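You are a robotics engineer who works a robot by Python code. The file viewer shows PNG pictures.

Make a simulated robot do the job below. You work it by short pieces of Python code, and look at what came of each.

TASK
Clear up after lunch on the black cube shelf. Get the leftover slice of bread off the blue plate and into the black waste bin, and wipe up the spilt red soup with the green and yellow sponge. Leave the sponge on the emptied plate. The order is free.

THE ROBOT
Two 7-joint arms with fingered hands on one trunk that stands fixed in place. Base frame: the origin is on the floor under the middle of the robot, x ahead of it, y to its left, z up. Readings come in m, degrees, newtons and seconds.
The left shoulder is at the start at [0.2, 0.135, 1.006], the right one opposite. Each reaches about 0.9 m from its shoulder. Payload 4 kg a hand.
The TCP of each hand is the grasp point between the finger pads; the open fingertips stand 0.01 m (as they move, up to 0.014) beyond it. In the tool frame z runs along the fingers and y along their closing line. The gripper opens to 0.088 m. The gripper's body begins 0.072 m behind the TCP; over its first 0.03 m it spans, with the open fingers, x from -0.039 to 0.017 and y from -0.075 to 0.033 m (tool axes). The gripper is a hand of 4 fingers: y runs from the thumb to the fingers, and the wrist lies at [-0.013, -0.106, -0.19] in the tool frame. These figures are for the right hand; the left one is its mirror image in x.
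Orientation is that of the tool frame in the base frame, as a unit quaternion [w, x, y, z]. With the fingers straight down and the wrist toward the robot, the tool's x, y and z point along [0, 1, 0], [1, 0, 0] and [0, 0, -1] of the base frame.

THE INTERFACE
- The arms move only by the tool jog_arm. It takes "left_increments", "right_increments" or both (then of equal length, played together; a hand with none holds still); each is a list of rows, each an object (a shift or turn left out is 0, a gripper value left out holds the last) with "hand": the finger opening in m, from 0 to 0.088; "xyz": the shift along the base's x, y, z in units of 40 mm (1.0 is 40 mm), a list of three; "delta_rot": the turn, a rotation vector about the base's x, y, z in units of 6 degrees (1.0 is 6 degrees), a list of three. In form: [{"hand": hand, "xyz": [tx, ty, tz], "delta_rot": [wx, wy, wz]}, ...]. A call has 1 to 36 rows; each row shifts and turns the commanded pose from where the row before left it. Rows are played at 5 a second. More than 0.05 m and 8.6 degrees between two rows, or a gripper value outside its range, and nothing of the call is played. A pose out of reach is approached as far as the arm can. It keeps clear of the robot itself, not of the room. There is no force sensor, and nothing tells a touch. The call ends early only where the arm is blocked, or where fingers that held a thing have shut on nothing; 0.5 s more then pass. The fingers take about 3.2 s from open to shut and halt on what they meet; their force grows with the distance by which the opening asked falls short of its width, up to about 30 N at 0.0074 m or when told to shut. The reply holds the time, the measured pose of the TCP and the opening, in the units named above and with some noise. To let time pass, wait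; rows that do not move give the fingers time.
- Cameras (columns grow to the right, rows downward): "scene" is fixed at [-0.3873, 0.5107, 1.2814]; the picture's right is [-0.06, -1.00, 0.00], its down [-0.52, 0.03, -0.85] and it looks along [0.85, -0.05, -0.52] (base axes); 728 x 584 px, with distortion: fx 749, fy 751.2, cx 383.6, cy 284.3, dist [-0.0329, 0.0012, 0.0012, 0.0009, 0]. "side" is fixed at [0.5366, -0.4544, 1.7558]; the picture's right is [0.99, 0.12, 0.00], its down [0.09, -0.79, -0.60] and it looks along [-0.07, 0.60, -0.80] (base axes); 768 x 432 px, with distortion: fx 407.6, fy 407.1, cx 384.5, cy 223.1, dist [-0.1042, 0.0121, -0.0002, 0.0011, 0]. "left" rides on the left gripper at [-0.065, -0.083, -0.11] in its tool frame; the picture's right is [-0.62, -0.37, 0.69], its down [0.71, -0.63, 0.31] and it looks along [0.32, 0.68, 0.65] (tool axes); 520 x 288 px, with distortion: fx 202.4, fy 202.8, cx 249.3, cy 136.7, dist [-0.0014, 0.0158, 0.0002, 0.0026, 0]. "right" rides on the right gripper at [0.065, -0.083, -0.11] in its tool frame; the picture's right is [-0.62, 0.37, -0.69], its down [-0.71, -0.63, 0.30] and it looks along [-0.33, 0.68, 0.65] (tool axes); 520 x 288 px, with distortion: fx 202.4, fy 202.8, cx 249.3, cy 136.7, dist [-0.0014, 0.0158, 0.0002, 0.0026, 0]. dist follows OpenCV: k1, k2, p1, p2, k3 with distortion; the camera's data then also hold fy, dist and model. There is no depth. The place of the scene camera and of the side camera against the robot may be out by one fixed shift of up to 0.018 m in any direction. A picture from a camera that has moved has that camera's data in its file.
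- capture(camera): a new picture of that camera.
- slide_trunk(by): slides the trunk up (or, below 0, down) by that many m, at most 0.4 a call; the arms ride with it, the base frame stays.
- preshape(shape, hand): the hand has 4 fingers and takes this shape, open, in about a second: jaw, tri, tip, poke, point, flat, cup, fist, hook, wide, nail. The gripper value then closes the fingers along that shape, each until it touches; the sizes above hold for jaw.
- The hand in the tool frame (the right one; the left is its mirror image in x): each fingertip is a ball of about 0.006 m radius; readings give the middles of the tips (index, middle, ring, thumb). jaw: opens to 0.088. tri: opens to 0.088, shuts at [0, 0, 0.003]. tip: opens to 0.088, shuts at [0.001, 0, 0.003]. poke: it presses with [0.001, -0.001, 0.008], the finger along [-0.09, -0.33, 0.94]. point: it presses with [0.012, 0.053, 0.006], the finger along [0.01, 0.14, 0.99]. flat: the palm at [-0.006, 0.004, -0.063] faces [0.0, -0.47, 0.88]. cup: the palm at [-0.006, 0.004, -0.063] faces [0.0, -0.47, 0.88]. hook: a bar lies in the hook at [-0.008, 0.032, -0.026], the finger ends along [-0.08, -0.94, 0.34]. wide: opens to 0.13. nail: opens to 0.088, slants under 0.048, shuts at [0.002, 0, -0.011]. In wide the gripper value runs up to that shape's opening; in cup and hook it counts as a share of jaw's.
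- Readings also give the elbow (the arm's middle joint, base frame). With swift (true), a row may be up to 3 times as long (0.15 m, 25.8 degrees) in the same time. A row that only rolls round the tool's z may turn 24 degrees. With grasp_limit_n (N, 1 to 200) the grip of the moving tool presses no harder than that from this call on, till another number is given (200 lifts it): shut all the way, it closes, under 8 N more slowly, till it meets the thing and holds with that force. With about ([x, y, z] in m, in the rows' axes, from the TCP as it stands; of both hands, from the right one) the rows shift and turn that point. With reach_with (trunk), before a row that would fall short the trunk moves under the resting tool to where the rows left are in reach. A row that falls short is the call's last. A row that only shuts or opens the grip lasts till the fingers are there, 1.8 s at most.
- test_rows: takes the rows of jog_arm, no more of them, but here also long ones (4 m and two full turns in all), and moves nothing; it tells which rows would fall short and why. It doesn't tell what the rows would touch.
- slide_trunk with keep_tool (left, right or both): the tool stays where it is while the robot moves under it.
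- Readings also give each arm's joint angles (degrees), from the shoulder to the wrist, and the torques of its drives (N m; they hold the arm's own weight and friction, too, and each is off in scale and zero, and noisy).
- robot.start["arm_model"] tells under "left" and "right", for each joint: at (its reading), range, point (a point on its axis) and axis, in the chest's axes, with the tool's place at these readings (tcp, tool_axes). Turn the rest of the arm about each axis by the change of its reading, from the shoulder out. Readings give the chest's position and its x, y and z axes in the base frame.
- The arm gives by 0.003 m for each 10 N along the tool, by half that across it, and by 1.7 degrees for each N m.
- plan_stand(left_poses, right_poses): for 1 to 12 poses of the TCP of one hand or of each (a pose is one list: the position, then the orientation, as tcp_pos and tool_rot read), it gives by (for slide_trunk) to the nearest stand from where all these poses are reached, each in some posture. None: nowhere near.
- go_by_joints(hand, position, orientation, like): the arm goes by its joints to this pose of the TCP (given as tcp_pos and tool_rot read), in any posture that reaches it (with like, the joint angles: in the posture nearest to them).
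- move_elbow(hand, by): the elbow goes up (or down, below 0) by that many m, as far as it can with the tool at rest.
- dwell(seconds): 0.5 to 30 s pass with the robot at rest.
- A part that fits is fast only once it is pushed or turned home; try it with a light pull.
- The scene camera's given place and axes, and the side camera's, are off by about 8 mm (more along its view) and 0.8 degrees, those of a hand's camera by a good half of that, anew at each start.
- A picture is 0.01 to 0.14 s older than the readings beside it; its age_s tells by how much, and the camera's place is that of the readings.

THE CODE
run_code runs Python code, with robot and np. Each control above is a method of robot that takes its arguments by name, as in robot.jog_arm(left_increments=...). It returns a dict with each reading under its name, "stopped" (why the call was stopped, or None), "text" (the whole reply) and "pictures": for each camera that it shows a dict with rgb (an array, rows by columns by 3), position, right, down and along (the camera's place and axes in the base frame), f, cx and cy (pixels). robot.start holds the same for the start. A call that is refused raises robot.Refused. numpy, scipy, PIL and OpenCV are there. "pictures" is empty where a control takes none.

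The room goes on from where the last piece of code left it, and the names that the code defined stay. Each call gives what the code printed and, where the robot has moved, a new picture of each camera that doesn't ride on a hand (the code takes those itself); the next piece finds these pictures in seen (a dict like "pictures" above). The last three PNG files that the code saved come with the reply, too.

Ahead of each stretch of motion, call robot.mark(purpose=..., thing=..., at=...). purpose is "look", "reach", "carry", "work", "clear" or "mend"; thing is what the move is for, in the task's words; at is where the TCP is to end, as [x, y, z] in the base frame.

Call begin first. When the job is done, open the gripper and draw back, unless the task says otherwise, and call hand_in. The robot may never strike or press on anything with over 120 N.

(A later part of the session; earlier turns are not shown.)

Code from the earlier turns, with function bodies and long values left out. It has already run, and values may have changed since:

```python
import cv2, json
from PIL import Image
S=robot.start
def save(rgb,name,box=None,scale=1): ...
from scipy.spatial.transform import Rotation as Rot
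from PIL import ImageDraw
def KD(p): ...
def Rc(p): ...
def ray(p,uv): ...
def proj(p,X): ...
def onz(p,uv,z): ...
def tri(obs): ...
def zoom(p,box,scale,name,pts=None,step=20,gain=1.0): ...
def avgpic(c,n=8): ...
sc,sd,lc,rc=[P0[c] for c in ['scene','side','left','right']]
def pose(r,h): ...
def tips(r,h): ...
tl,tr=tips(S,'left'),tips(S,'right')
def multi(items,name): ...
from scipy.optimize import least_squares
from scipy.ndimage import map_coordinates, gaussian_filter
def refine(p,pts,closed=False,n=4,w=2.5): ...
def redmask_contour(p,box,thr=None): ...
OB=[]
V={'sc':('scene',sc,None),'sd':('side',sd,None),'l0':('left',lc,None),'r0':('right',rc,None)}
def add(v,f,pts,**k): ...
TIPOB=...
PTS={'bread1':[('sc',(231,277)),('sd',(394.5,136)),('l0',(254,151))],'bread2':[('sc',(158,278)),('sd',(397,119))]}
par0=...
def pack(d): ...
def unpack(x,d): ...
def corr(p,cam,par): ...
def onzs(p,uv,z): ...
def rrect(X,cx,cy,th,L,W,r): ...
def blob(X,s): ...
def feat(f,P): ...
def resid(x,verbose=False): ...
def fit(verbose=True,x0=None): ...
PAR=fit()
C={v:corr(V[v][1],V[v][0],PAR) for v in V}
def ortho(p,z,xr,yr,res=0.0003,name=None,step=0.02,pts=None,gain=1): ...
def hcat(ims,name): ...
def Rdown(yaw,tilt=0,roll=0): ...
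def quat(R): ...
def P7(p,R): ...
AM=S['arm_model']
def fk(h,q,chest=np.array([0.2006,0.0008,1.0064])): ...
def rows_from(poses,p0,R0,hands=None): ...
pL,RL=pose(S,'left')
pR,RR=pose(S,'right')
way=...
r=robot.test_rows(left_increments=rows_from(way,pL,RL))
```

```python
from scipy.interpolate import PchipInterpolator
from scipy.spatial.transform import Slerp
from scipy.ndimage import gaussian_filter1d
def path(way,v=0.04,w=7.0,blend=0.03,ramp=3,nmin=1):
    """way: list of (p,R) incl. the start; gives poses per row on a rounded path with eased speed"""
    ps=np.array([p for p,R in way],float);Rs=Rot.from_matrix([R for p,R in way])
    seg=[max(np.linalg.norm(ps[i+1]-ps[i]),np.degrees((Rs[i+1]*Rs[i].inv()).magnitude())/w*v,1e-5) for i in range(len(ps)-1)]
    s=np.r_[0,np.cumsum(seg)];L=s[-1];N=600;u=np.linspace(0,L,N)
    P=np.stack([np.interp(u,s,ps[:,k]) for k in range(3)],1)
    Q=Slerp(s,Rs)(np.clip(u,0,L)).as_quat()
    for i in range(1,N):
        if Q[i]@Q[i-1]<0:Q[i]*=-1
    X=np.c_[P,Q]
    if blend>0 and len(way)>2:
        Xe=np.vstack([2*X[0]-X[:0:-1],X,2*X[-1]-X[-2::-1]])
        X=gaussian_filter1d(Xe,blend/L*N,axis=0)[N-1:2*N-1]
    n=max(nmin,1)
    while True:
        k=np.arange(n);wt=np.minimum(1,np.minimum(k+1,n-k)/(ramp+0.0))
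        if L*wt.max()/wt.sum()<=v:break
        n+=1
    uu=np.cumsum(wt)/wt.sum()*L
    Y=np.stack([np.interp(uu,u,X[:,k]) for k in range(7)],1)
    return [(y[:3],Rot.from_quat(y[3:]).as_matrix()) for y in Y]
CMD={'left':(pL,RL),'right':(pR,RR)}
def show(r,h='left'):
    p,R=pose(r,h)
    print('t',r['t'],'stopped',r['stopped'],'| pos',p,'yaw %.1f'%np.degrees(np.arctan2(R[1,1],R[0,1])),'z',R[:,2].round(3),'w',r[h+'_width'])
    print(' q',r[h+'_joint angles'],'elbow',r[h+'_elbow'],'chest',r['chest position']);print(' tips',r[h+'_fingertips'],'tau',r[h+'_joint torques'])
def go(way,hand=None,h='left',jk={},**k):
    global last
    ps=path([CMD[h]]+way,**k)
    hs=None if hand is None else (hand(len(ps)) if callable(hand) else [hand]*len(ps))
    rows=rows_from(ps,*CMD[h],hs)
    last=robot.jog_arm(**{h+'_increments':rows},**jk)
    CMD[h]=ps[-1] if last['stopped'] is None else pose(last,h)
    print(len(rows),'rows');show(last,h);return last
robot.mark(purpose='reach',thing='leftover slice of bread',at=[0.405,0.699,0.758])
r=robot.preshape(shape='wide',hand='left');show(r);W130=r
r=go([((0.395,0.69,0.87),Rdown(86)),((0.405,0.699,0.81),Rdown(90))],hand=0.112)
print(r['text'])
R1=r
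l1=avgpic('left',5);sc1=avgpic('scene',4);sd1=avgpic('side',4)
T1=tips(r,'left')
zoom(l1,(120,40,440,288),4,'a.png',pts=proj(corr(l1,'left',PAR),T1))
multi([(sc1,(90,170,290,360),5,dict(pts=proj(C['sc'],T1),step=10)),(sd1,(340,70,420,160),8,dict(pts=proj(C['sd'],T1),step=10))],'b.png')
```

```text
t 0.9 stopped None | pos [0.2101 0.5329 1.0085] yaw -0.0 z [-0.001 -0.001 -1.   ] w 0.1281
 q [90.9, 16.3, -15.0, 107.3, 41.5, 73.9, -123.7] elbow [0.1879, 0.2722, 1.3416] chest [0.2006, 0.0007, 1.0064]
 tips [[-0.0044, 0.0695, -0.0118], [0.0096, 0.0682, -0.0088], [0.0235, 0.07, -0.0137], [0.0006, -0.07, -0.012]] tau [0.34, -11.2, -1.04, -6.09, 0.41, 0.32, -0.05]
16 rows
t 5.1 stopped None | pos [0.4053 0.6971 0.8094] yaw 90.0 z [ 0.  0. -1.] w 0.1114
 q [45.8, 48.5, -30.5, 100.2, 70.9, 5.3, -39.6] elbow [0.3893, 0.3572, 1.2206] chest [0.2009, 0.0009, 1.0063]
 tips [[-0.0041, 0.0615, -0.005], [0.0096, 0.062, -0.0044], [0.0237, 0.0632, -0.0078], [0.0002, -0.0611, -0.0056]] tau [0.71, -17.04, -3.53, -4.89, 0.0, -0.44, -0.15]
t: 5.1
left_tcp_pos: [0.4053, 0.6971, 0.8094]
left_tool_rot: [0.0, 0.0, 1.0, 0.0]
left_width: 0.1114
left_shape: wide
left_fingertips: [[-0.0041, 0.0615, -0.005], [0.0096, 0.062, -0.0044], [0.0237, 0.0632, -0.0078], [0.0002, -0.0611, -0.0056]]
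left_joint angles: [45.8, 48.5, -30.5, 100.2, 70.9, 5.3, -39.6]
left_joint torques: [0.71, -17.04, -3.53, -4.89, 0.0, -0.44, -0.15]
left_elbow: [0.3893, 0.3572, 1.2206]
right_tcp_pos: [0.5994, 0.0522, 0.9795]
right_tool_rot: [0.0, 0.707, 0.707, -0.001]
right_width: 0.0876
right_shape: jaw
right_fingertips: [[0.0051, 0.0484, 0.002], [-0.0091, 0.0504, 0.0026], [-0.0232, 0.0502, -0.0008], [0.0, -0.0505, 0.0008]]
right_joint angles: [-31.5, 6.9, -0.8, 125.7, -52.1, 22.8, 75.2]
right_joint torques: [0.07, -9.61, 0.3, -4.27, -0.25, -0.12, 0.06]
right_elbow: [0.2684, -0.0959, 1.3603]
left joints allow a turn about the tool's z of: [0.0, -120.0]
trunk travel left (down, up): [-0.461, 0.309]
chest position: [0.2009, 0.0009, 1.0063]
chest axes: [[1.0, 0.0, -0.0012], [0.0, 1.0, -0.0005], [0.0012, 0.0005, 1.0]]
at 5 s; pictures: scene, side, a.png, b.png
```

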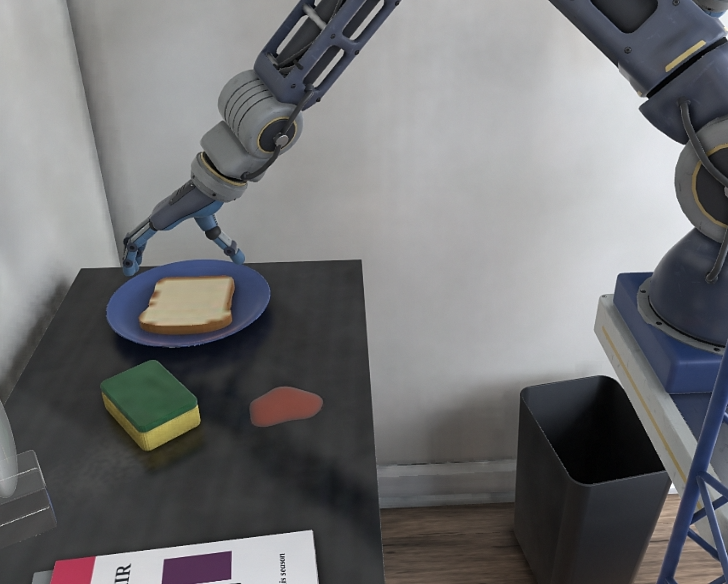

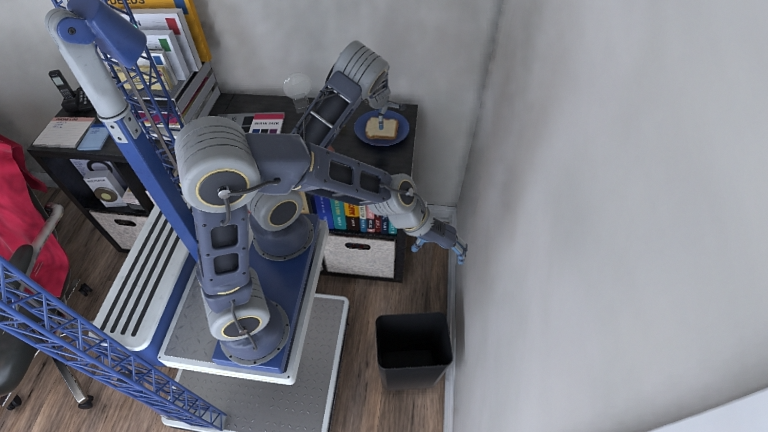

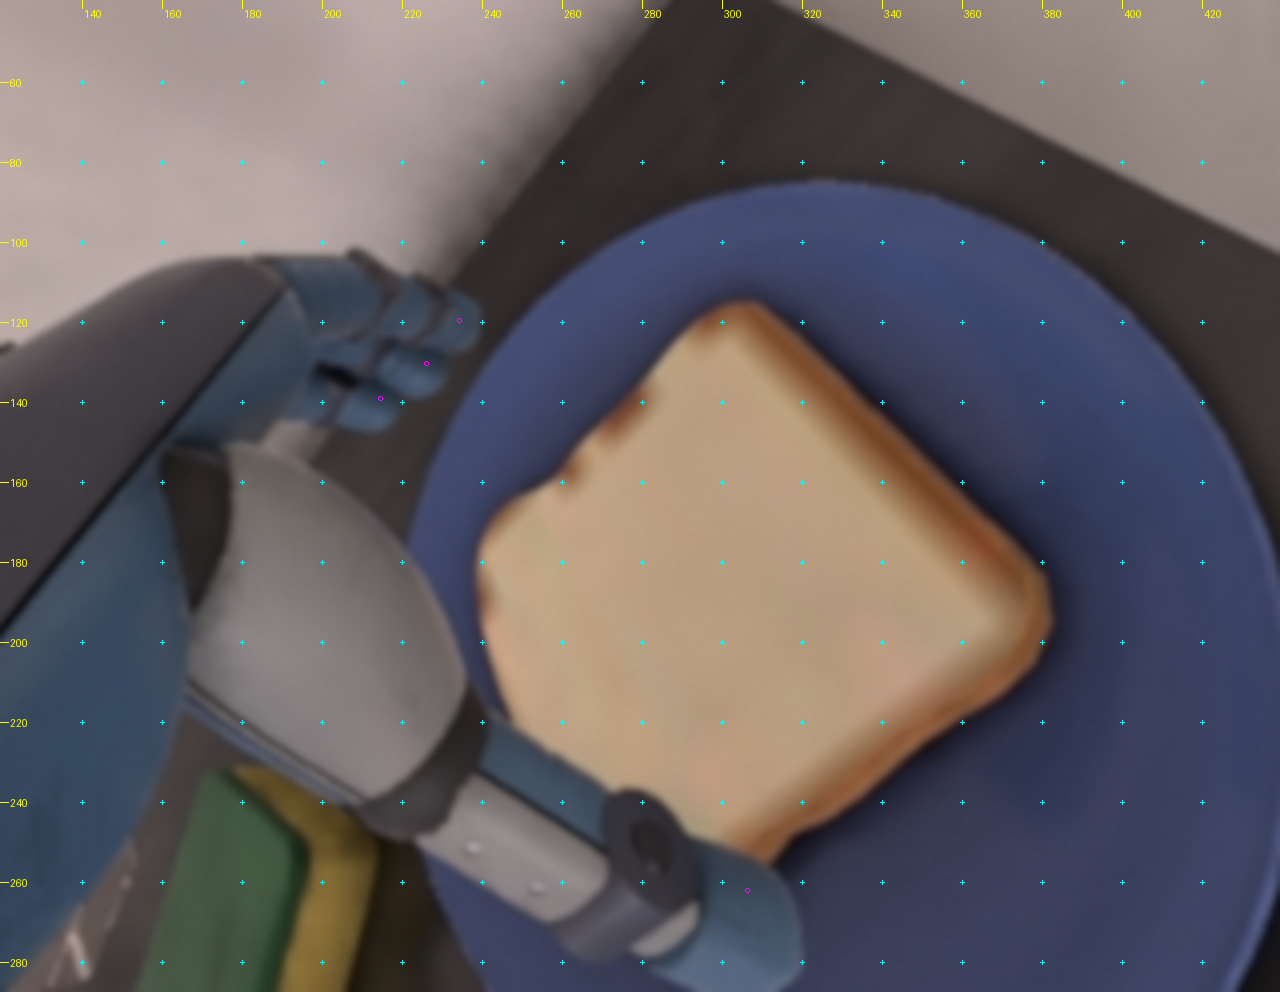

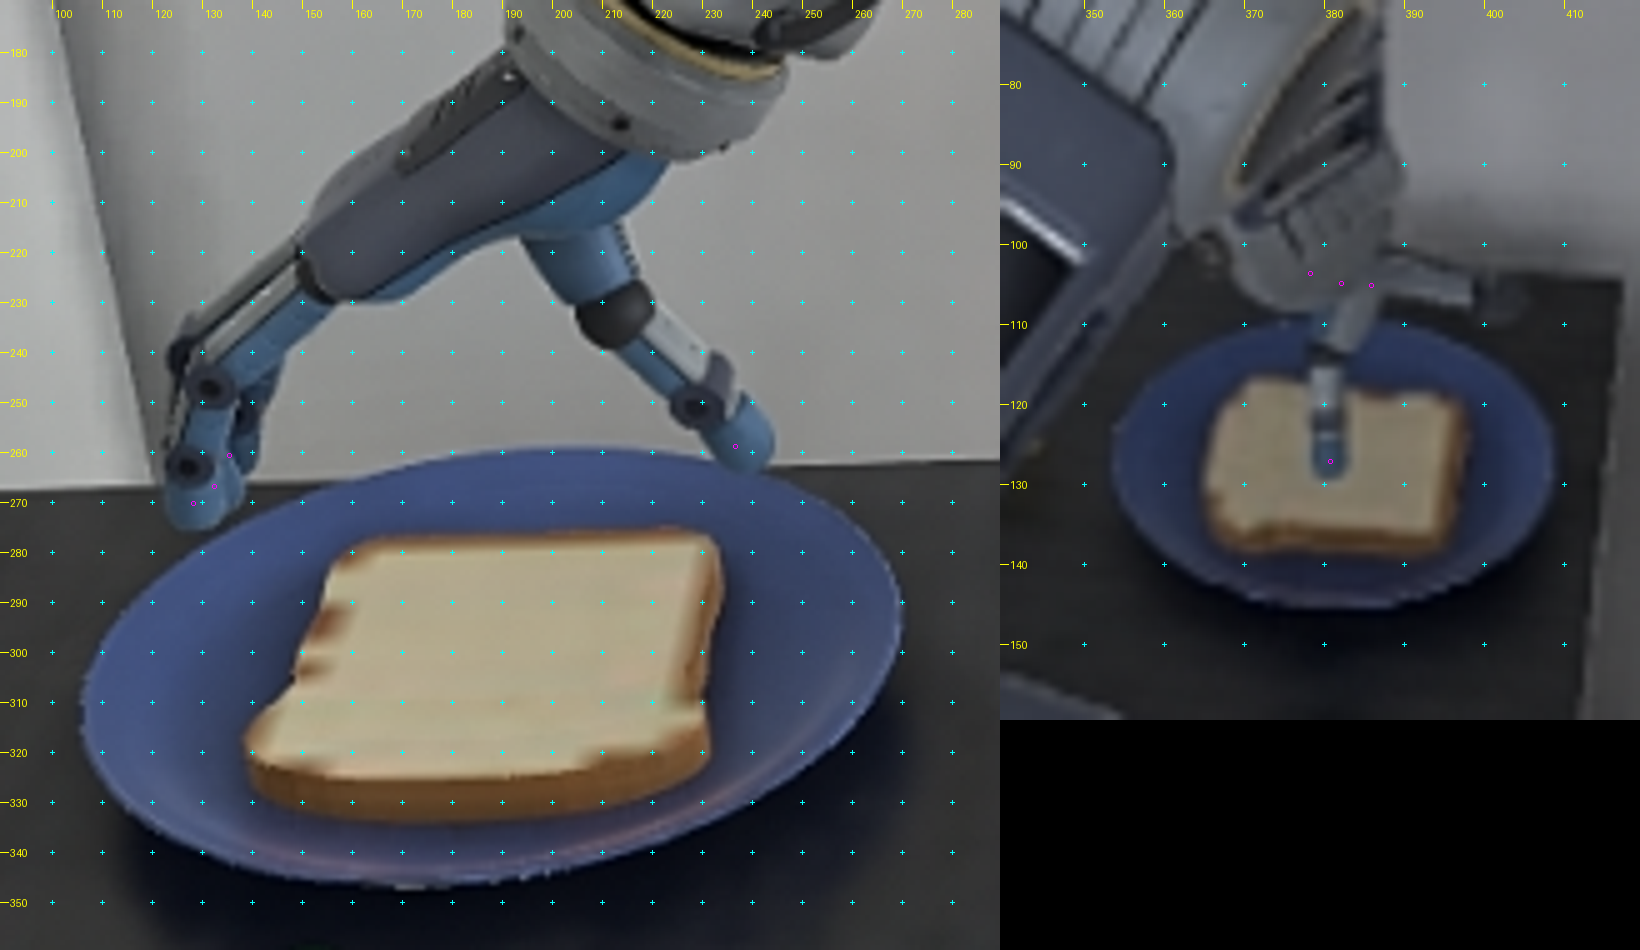

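```python
V['l1']=('left',l1,None)
add('l1','plate',[(222,170),(229,151),(240,133),(258,114),(280,97),(302,88),(325,84.5),(352,88),(380,98.5),(402,114),(420,134),(433,157),(440,180)],n=1,w=3)
add('l1','plate',[(438,248),(433,265),(425,282)],n=1,w=3)
add('l1','far',[(320,43),(436,101)],n=8)
TIPOB+=[('sc',T1[2],(128.3,269.7)),('sc',T1[3],(237.3,257.8)),('sd',T1[3],(380.7,127))]
par0=PAR
PAR=fit(verbose=False)
C={v:corr(V[v][1],V[v][0],PAR) for v in V}
hcat([ortho(C[v],0.763,(0.32,0.48),(0.62,0.78),0.0003,step=.01,pts=T1) for v in['sc','l1','l0']],'a.png')
hcat([ortho(C[v],0.750,(0.32,0.48),(0.62,0.78),0.0003,step=.01,pts=T1) for v in['sc','l1','sd']],'b.png')
print(tri([(C['sc'],(154.5,294)),(C['l1'],(276.5,142))]))
print(tri([(C['sc'],(150.5,303.5)),(C['l1'],(261.5,158))]))
print(tri([(C['sc'],(228.5,278.5)),(C['l1'],(371,196))]))
print(tri([(C['sc'],(215,304.5)),(C['l1'],(296,233))]))
```

```text
common [-0.0021  0.0025 -0.0133] +- [0.0046 0.0048 0.0065]
scene [ 0.0067  0.0109 -0.0006 -0.0068 -0.0006  0.    ] +- [0.0049 0.0062 0.0049 0.0016 0.0017 0.0012]
side [ 0.0041 -0.0074  0.0053  0.0118 -0.0037 -0.0013] +- [0.0046 0.0055 0.0061 0.0023 0.0026 0.002 ]
left [-0.0044 -0.0001  0.0003  0.001  -0.0059 -0.    ] +- [0.0008 0.0008 0.0007 0.0021 0.002  0.0018]
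right [ 0.0029 -0.0016 -0.0013 -0.0004  0.0002  0.0001] +- [0.0009 0.001  0.0018 0.0038 0.0032 0.0031]
shelf [ 0.5195  0.4823 -0.0013  0.3881  0.7442] +- [0.0009 0.0007 0.0021 0.0013 0.001 ]
plate [0.3979 0.6994 0.7643 0.0999] +- [0.0005 0.0006 0.0008 0.0003]
sponge [0.2068 0.7098 0.6795 0.0921 0.0635 0.0319 0.0235] +- [0.0008 0.0007 0.0093 0.0017 0.0008 0.0012 0.0006]
bin [0.582  0.073  0.1728 0.2555 0.1917 0.3609] +- [0.0017 0.0012 0.0068 0.001  0.001  0.0021]
soup [ 0.2137  0.5735  0.0318 -0.0044 -0.0023  0.0021  0.0024  0.0002] +- [0.0005 0.0005 0.0002 0.0002 0.0002 0.0002 0.0002 0.0002]
bread1 [0.4506 0.654  0.7626] +- [0.0045 0.0021 0.0035]
bread2 [0.4507 0.7479 0.7642] +- [0.0053 0.0026 0.0037]
(array([0.41261696, 0.74492746, 0.76357647]), [0.0, 0.0])
(array([0.38865776, 0.74457564, 0.76461883]), [0.0003, 0.0003])
(array([0.44455782, 0.65486031, 0.76346974]), [0.0015, 0.0015])
(array([0.38105783, 0.66484996, 0.76503969]), [0.0004, 0.0004])
at 5 s; pictures: a.png, b.png
```

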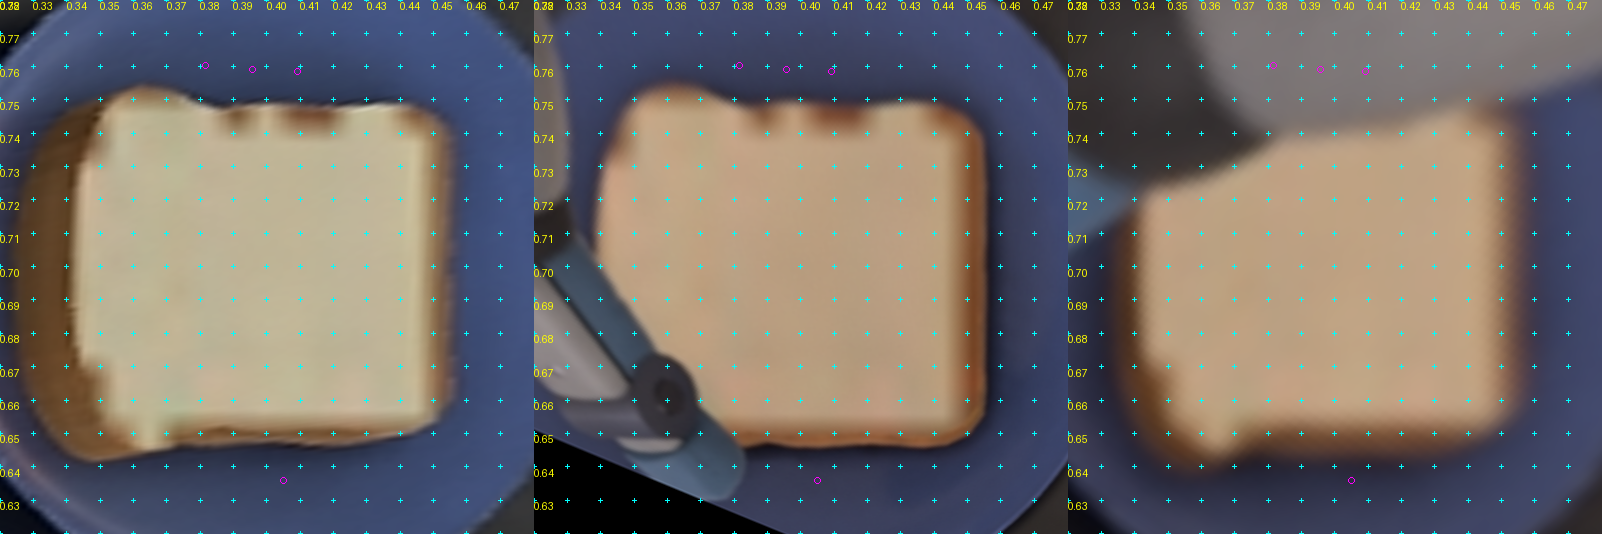

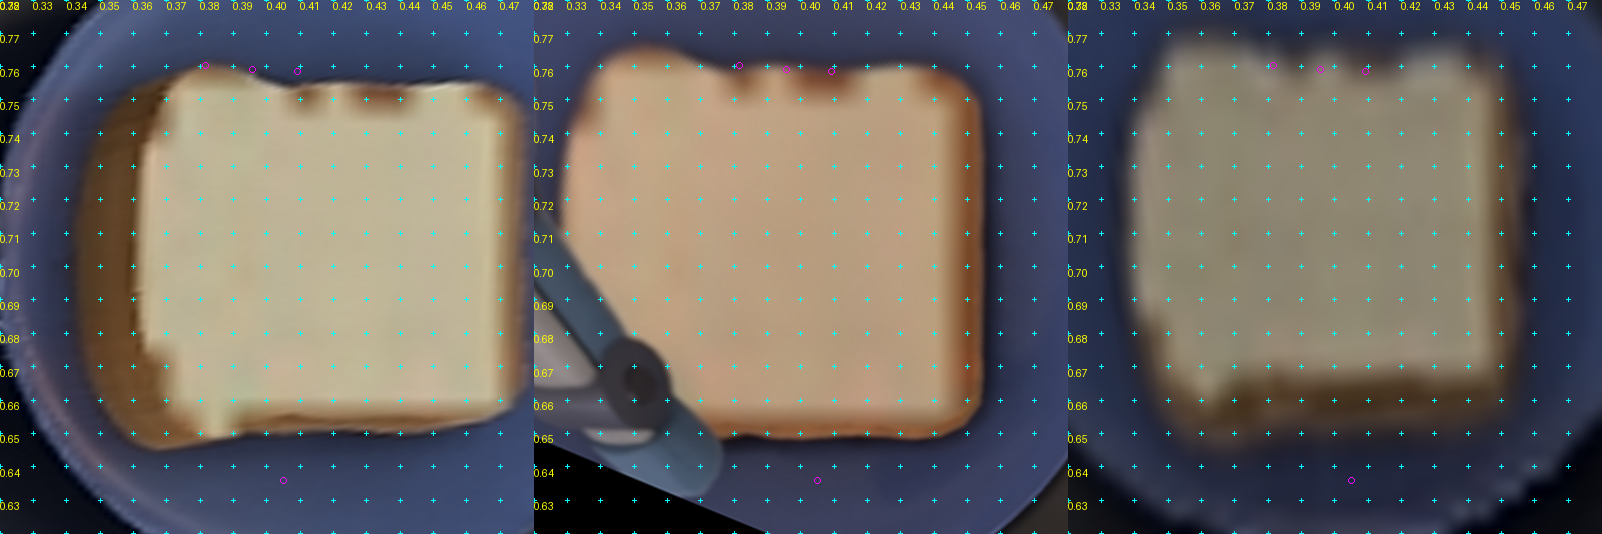

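```python
r=robot.capture(camera='left');print(r.keys())
def meas(h='left',n=8):
    rs=[robot.capture(camera=h) for i in range(n)]
    if h+'_tcp_pos' in rs[0]:
        return np.mean([r[h+'_tcp_pos'] for r in rs],0),np.mean([r[h+'_joint torques'] for r in rs],0),np.std([r[h+'_tcp_pos'] for r in rs],0)
    return None
m=meas();print(m)
if m is not None: CMD['left']=(m[0],Rdown(90))
else: CMD['left']=(np.array([0.4053,0.6975,0.8095]),Rdown(90))
robot.mark(purpose='reach',thing='leftover slice of bread',at=[0.403,0.6985,0.7563])
r=go([((0.403,0.6985,0.7563),Rdown(90))],v=0.016,ramp=3)
print(meas())
pre=avgpic('scene',3)
r=robot.jog_arm(left_increments=[{'hand':0.08}],grasp_limit_n=8);show(r);print(meas())
l2=avgpic('left',4);sc2=avgpic('scene',4)
zoom(l2,(100,0,480,288),3,'a.png')
multi([(pre,(100,220,280,360),4.5,dict(step=10)),(sc2,(100,220,280,360),4.5,dict(pts=proj(C['sc'],tips(r,'left')),step=10))],'b.png')
```

```text
dict_keys(['stopped', 'text', 'taken', 'pictures'])
None
6 rows
t 6.6 stopped None | pos [0.4029 0.6992 0.7572] yaw 90.0 z [ 0.  0. -1.] w 0.1114
 q [61.1, 51.2, -9.0, 99.0, 64.3, -8.8, -41.0] elbow [0.3416, 0.4046, 1.2027] chest [0.2008, 0.0009, 1.0063]
 tips [[-0.0041, 0.0615, -0.005], [0.0096, 0.062, -0.0044], [0.0237, 0.0632, -0.0078], [0.0002, -0.0611, -0.0056]] tau [1.1, -17.6, -1.13, -5.44, -0.18, -0.38, -0.06]
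None
t 8.1 stopped None | pos [0.4027 0.7001 0.7598] yaw 90.0 z [ 0.     0.004 -1.   ] w 0.0797
 q [61.1, 51.0, -8.9, 99.1, 64.1, -9.0, -41.0] elbow [0.3407, 0.402, 1.2049] chest [0.2008, 0.0008, 1.0064]
 tips [[-0.0055, 0.0454, 0.0044], [0.0091, 0.0488, 0.0028], [0.0232, 0.0448, -0.0004], [0.0, -0.0405, 0.0028]] tau [0.46, -15.52, -1.53, -3.22, 0.1, 0.11, -0.1]
None
at 8 s; pictures: scene, side, a.png, b.png
```

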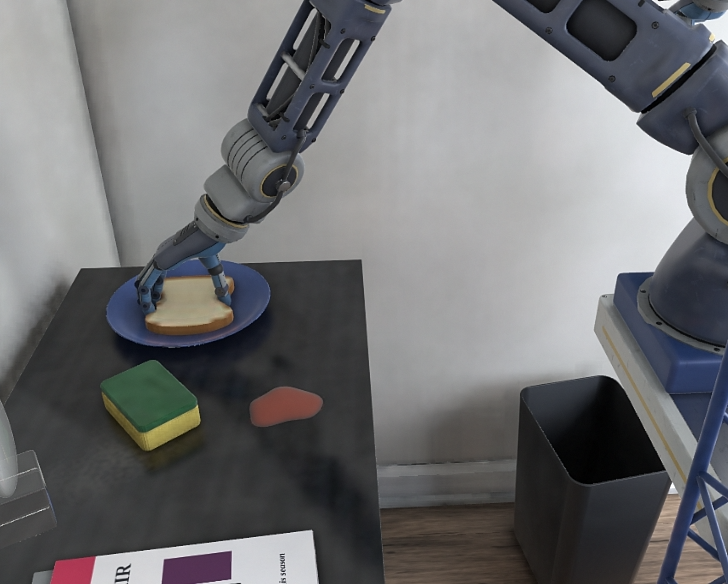

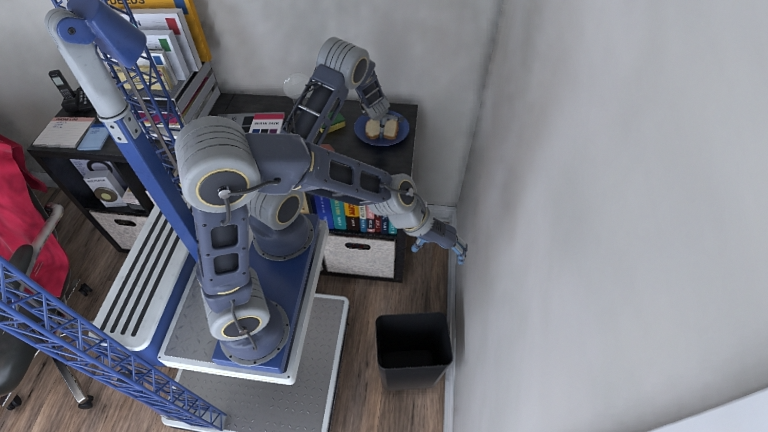

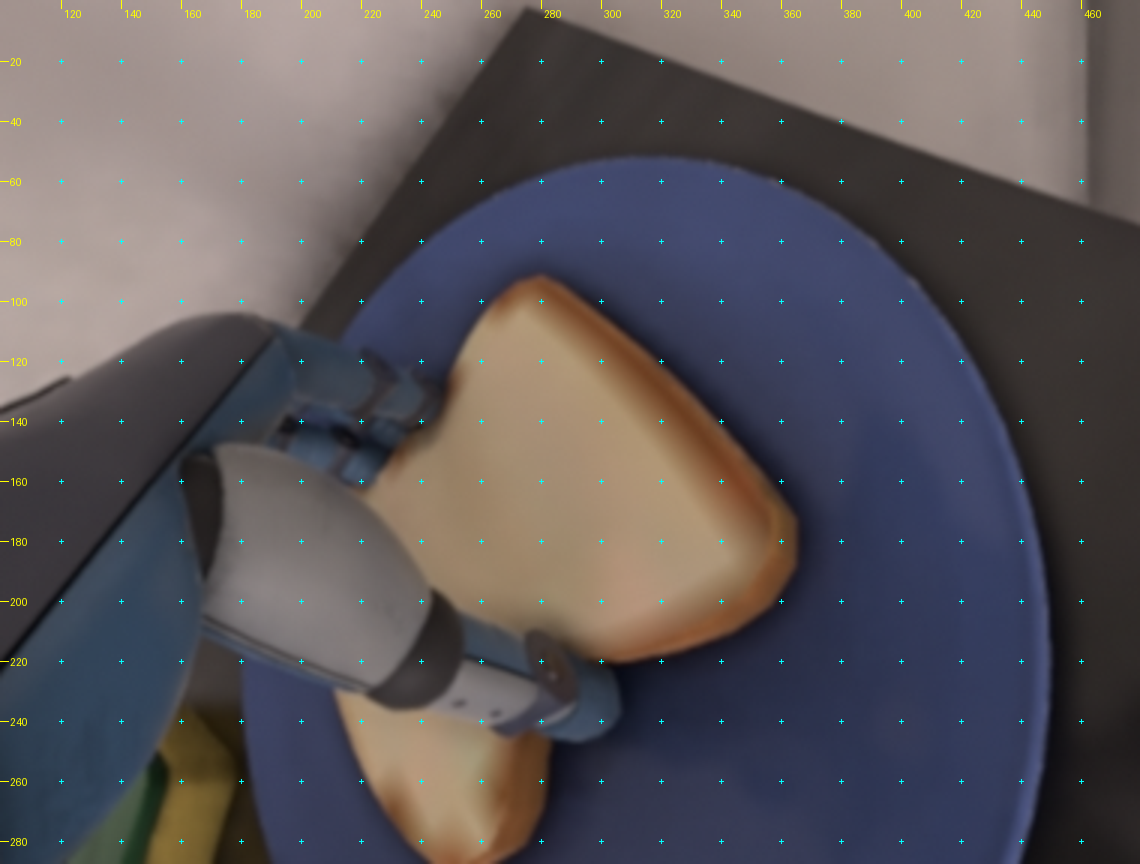

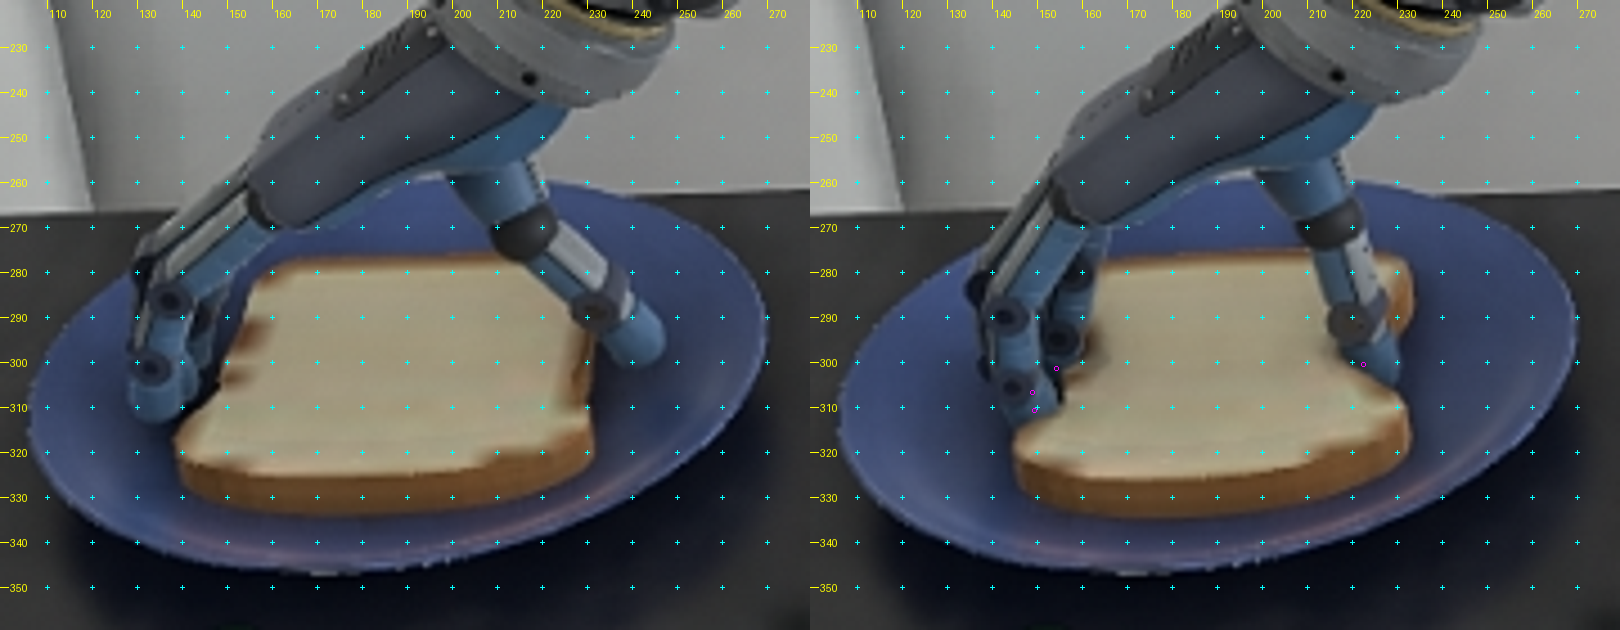

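```python
robot.mark(purpose='carry',thing='leftover slice of bread',at=[0.582,0.073,0.345])
r=go([((0.403,0.6985,0.79),Rdown(90)),((0.408,0.68,0.825),Rdown(88))],v=0.018,ramp=3,blend=0.01)
l2=avgpic('left',3);sc2=avgpic('scene',3)
multi([(l2,(100,0,480,288),2.3),(sc2,(100,170,300,360),3.6,dict(step=10))],'a.png')
wayB=[((0.46,0.52,0.85),Rdown(68)),((0.53,0.33,0.80),Rdown(42)),((0.578,0.11,0.56),Rdown(13)),((0.582,0.073,0.45),Rdown(10)),((0.582,0.073,0.345),Rdown(10))]
psL=path([CMD['left']]+wayB,v=0.038,ramp=4);rowsL=rows_from(psL,*CMD['left'])
psR=path([CMD['right'],((0.58,-0.12,1.0),Rdown(-18)),((0.52,-0.27,1.02),Rdown(-35))],v=0.038,ramp=3);rowsR=rows_from(psR,*CMD['right'])
print(len(rowsL),len(rowsR))
rowsR+=[{'xyz':[0,0,0]}]*(len(rowsL)-len(rowsR))
print(robot.test_rows(left_increments=rowsL,right_increments=rowsR)['text'])
print(robot.test_rows(left_increments=rowsL)['text'])
```

```text
7 rows
t 9.9 stopped None | pos [0.4081 0.6801 0.8262] yaw 87.8 z [ 0.  0. -1.] w 0.0796
 q [45.6, 44.3, -28.9, 103.9, 74.7, 4.2, -46.5] elbow [0.3803, 0.3431, 1.2406] chest [0.2009, 0.0008, 1.0068]
 tips [[-0.0052, 0.0462, 0.003], [0.0083, 0.0461, 0.0032], [0.0236, 0.0458, -0.0002], [0.0001, -0.0474, 0.0018]] tau [0.3, -16.24, -3.99, -4.7, 0.0, -0.35, -0.08]
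28 11
every row is in reach
left fingertips at the last pose, as now bent (base frame): [[0.627, 0.077, 0.343], [0.625, 0.09, 0.343], [0.622, 0.104, 0.346], [0.535, 0.065, 0.344]]
right fingertips at the last pose, as now bent (base frame): [[0.561, -0.294, 1.019], [0.554, -0.306, 1.018], [0.546, -0.318, 1.021], [0.477, -0.242, 1.02]]
every row is in reach
left fingertips at the last pose, as now bent (base frame): [[0.627, 0.077, 0.343], [0.625, 0.09, 0.343], [0.622, 0.104, 0.346], [0.535, 0.065, 0.344]]
at 10 s; pictures: scene, side, a.png
```

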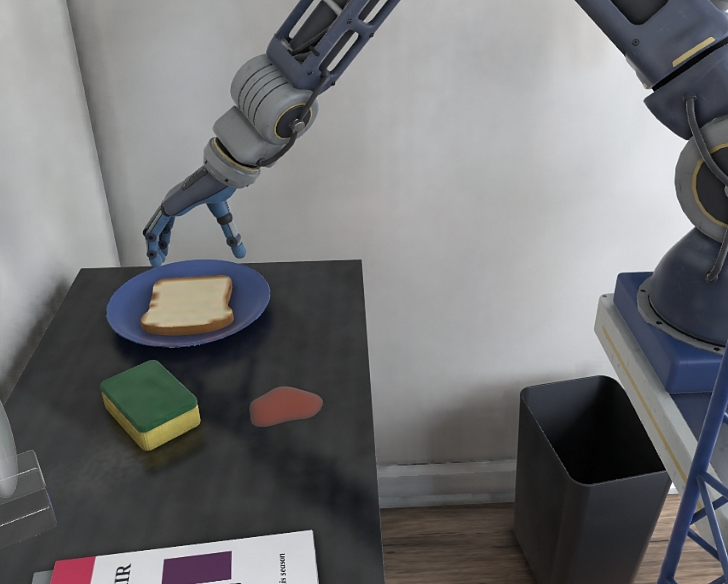

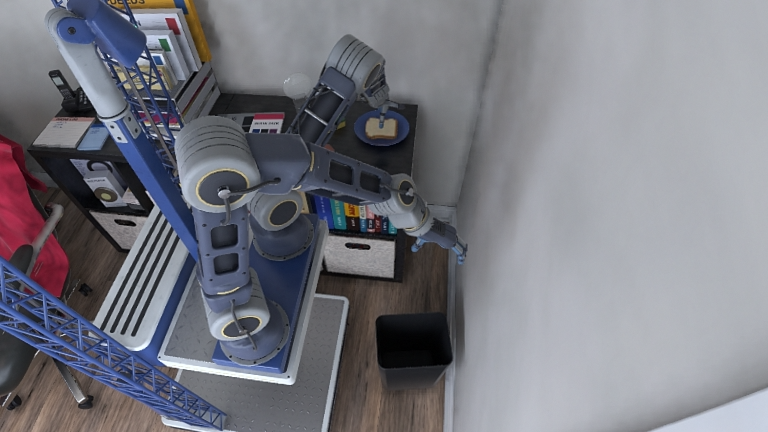

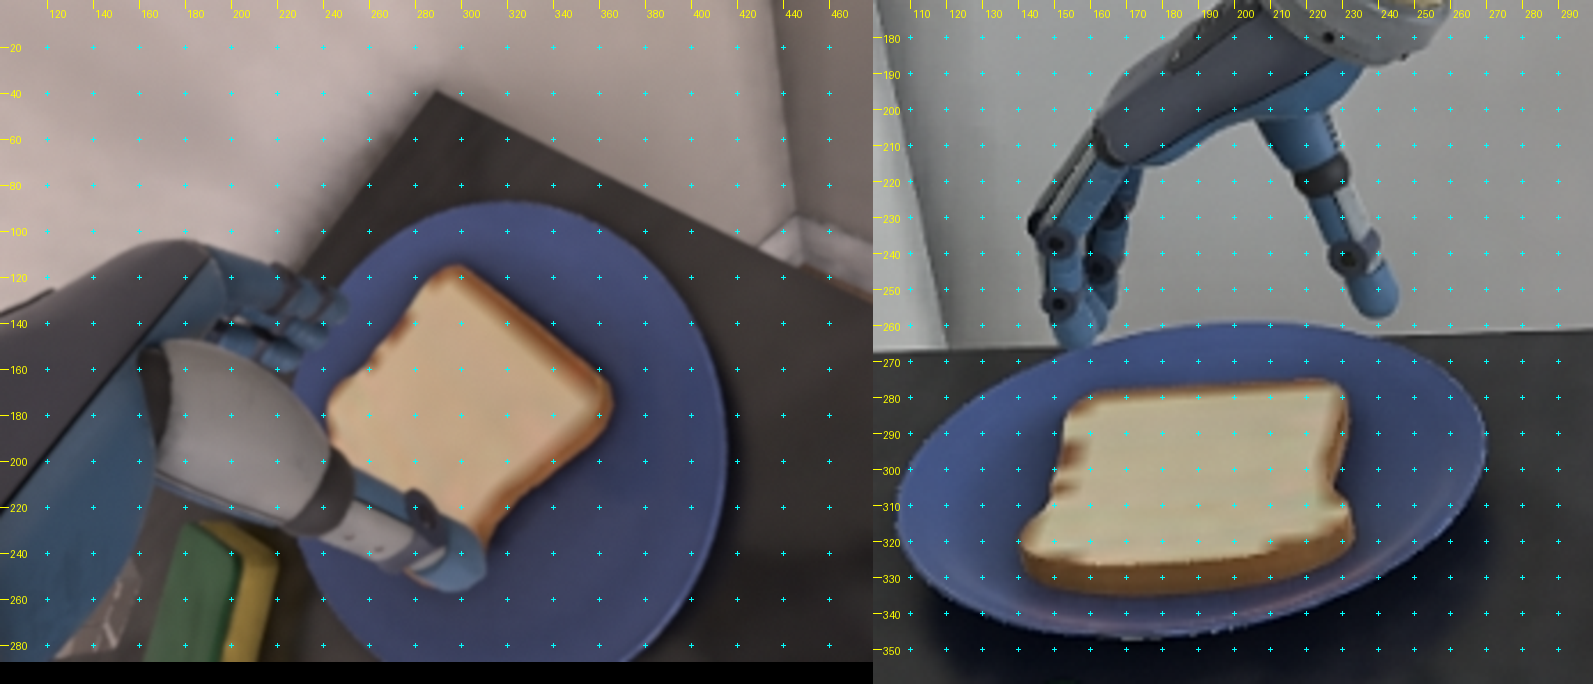

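```python
import shutil; shutil.copy('b.png','grip1.png_')
l3=avgpic('left',6);sc3=avgpic('scene',6)
cs=lambda p:corr(p,'scene',PAR); cl=lambda p:corr(p,'left',PAR); cd=lambda p:corr(p,'side',PAR)
g=Image.open('grip1.png_').crop((810,0,1620,630)).resize((180,140),Image.LANCZOS)
scg=dict(sc3);scg['rgb']=sc3['rgb'].copy();scg['rgb'][220:360,100:280]=np.array(g)
A=((0.32,0.48),(0.62,0.78),0.0003)
hcat([ortho(p,0.764,*A,step=.01) for p in[C['sc'],cs(scg),cs(sc3)]],'a.png')
hcat([ortho(p,0.764,*A,step=.01) for p in[C['l1'],cl(l2),cl(l3)]],'b.png')
multi([(sc2,(130,260,245,345),7,dict(step=10)),(sc3,(130,260,245,345),7,dict(step=10))],'c.png')
print(last['text'])
```

```text
t: 9.9
left_tcp_pos: [0.4081, 0.6801, 0.8262]
left_tool_rot: [0.0, 0.019, 1.0, 0.0]
left_width: 0.0796
left_shape: wide
left_fingertips: [[-0.0052, 0.0462, 0.003], [0.0083, 0.0461, 0.0032], [0.0236, 0.0458, -0.0002], [0.0001, -0.0474, 0.0018]]
left_joint angles: [45.6, 44.3, -28.9, 103.9, 74.7, 4.2, -46.5]
left_joint torques: [0.3, -16.24, -3.99, -4.7, 0.0, -0.35, -0.08]
left_elbow: [0.3803, 0.3431, 1.2406]
right_tcp_pos: [0.5995, 0.0521, 0.9796]
right_tool_rot: [0.0, 0.707, 0.707, -0.001]
right_width: 0.0876
right_shape: jaw
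right_fingertips: [[0.0051, 0.0484, 0.002], [-0.0091, 0.0504, 0.0026], [-0.0232, 0.0502, -0.0008], [0.0, -0.0505, 0.0008]]
right_joint angles: [-31.5, 7.0, -0.8, 125.8, -52.3, 22.7, 75.4]
right_joint torques: [-0.12, -9.41, -0.11, -4.15, -0.24, -0.13, 0.1]
right_elbow: [0.2672, -0.0936, 1.3581]
left joints allow a turn about the tool's z of: [0.0, 0.0]
trunk travel left (down, up): [-0.461, 0.309]
chest position: [0.2009, 0.0008, 1.0068]
chest axes: [[1.0, 0.0, -0.0012], [0.0, 1.0, -0.0005], [0.0012, 0.0005, 1.0]]
at 10 s; pictures: a.png, b.png, c.png
```

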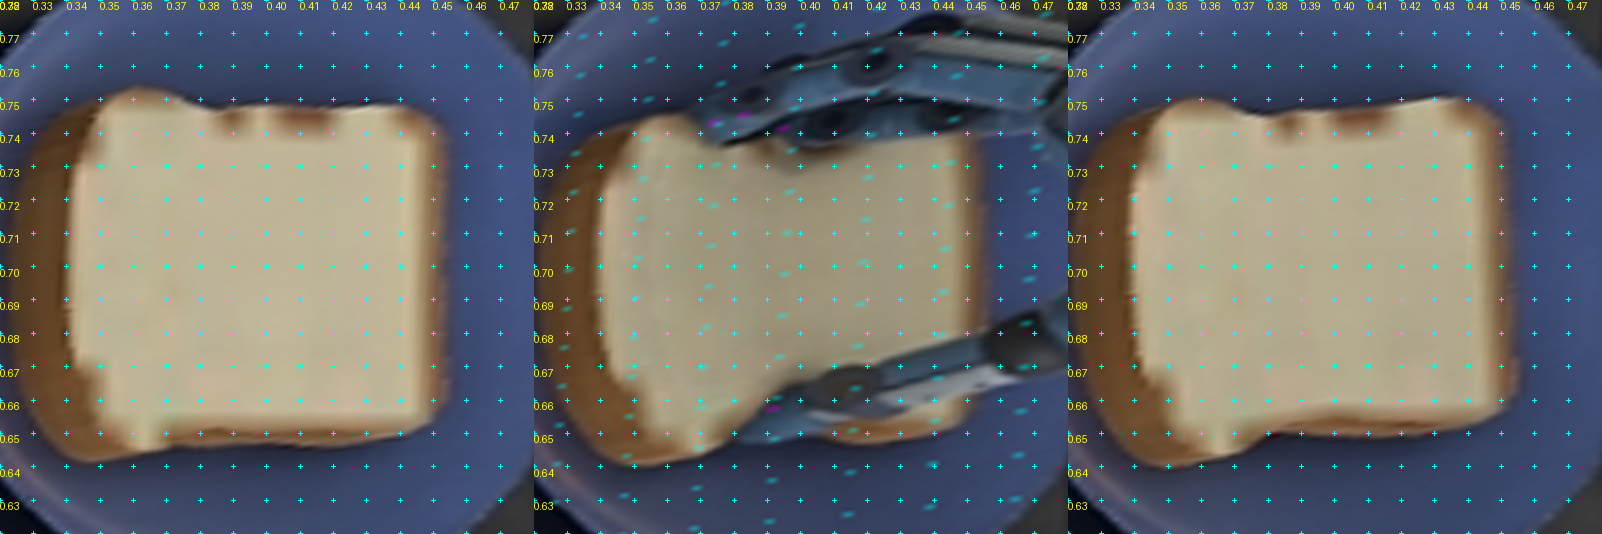

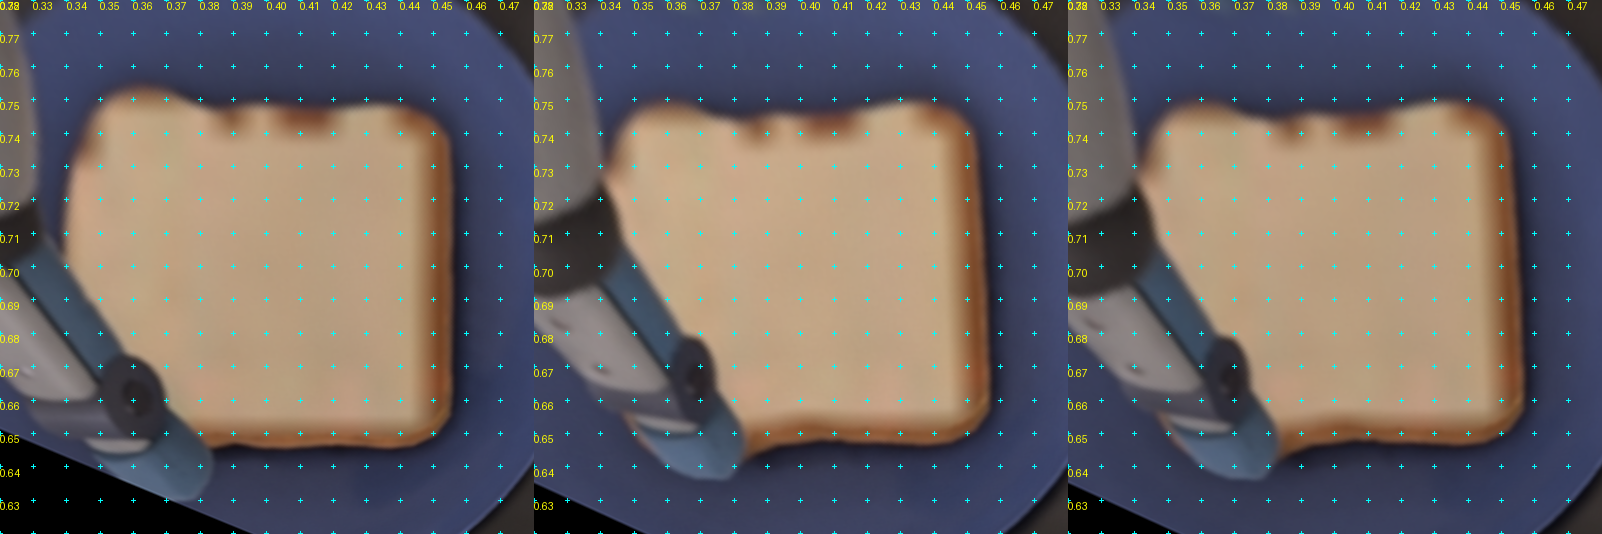

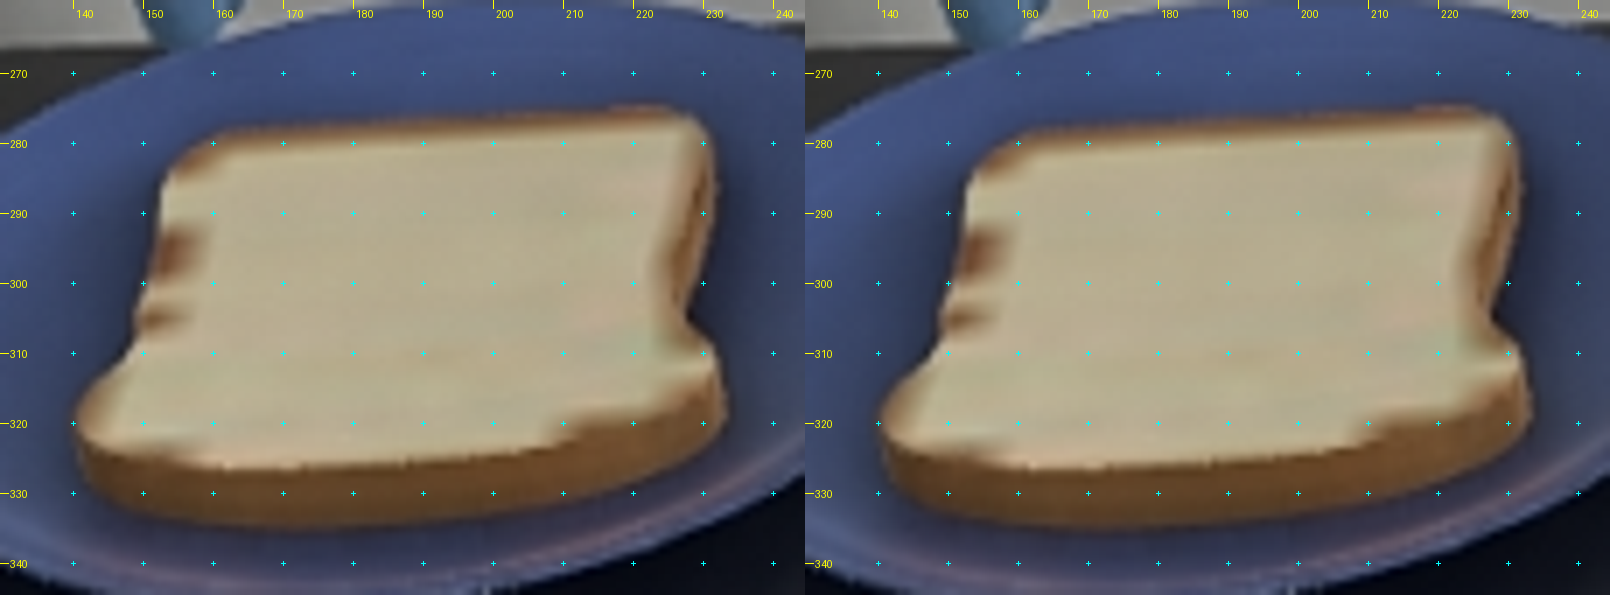

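```python
robot.mark(purpose='mend',thing='leftover slice of bread',at=[0.400,0.699,0.758])
r=go([((0.401,0.6975,0.797),Rdown(92)),((0.400,0.6985,0.7572),Rdown(92.5))],hand=0.108,v=0.011,ramp=3,blend=0.006)
pre=avgpic('scene',3)
r=robot.jog_arm(left_increments=[{'hand':0.0}],grasp_limit_n=3);show(r)
l4=avgpic('left',4);sc4=avgpic('scene',4);R4=r
zoom(l4,(100,0,480,288),3,'a.png')
multi([(pre,(100,220,280,360),4.5,dict(step=10)),(sc4,(100,220,280,360),4.5,dict(pts=proj(C['sc'],tips(r,'left')),step=10))],'b.png')
```

```text
9 rows
t 12.0 stopped None | pos [0.3992 0.6995 0.7592] yaw 92.5 z [ 0.002  0.    -1.   ] w 0.1084
 q [59.7, 51.1, -10.8, 99.3, 68.1, -8.9, -41.8] elbow [0.3471, 0.4008, 1.2045] chest [0.2008, 0.0009, 1.0068]
 tips [[-0.0046, 0.0592, -0.0038], [0.0098, 0.0599, -0.0026], [0.0233, 0.0616, -0.0062], [-0.0006, -0.0604, -0.0039]] tau [0.84, -17.0, -2.04, -5.38, -0.14, -0.43, 0.01]
t 17.0 stopped None | pos [0.3994 0.6971 0.7602] yaw 92.4 z [ 0.004  0.    -1.   ] w 0.0001
 q [59.3, 50.9, -11.3, 99.4, 68.6, -8.3, -42.0] elbow [0.3486, 0.3993, 1.2075] chest [0.2008, 0.0007, 1.0068]
 tips [[-0.0051, 0.004, 0.0045], [0.0098, -0.0005, 0.0024], [0.0233, -0.0013, 0.0006], [-0.0005, -0.011, 0.0026]] tau [0.56, -14.33, -2.2, -3.0, -0.03, -0.2, -0.14]
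at 17 s; pictures: scene, side, a.png, b.png
```

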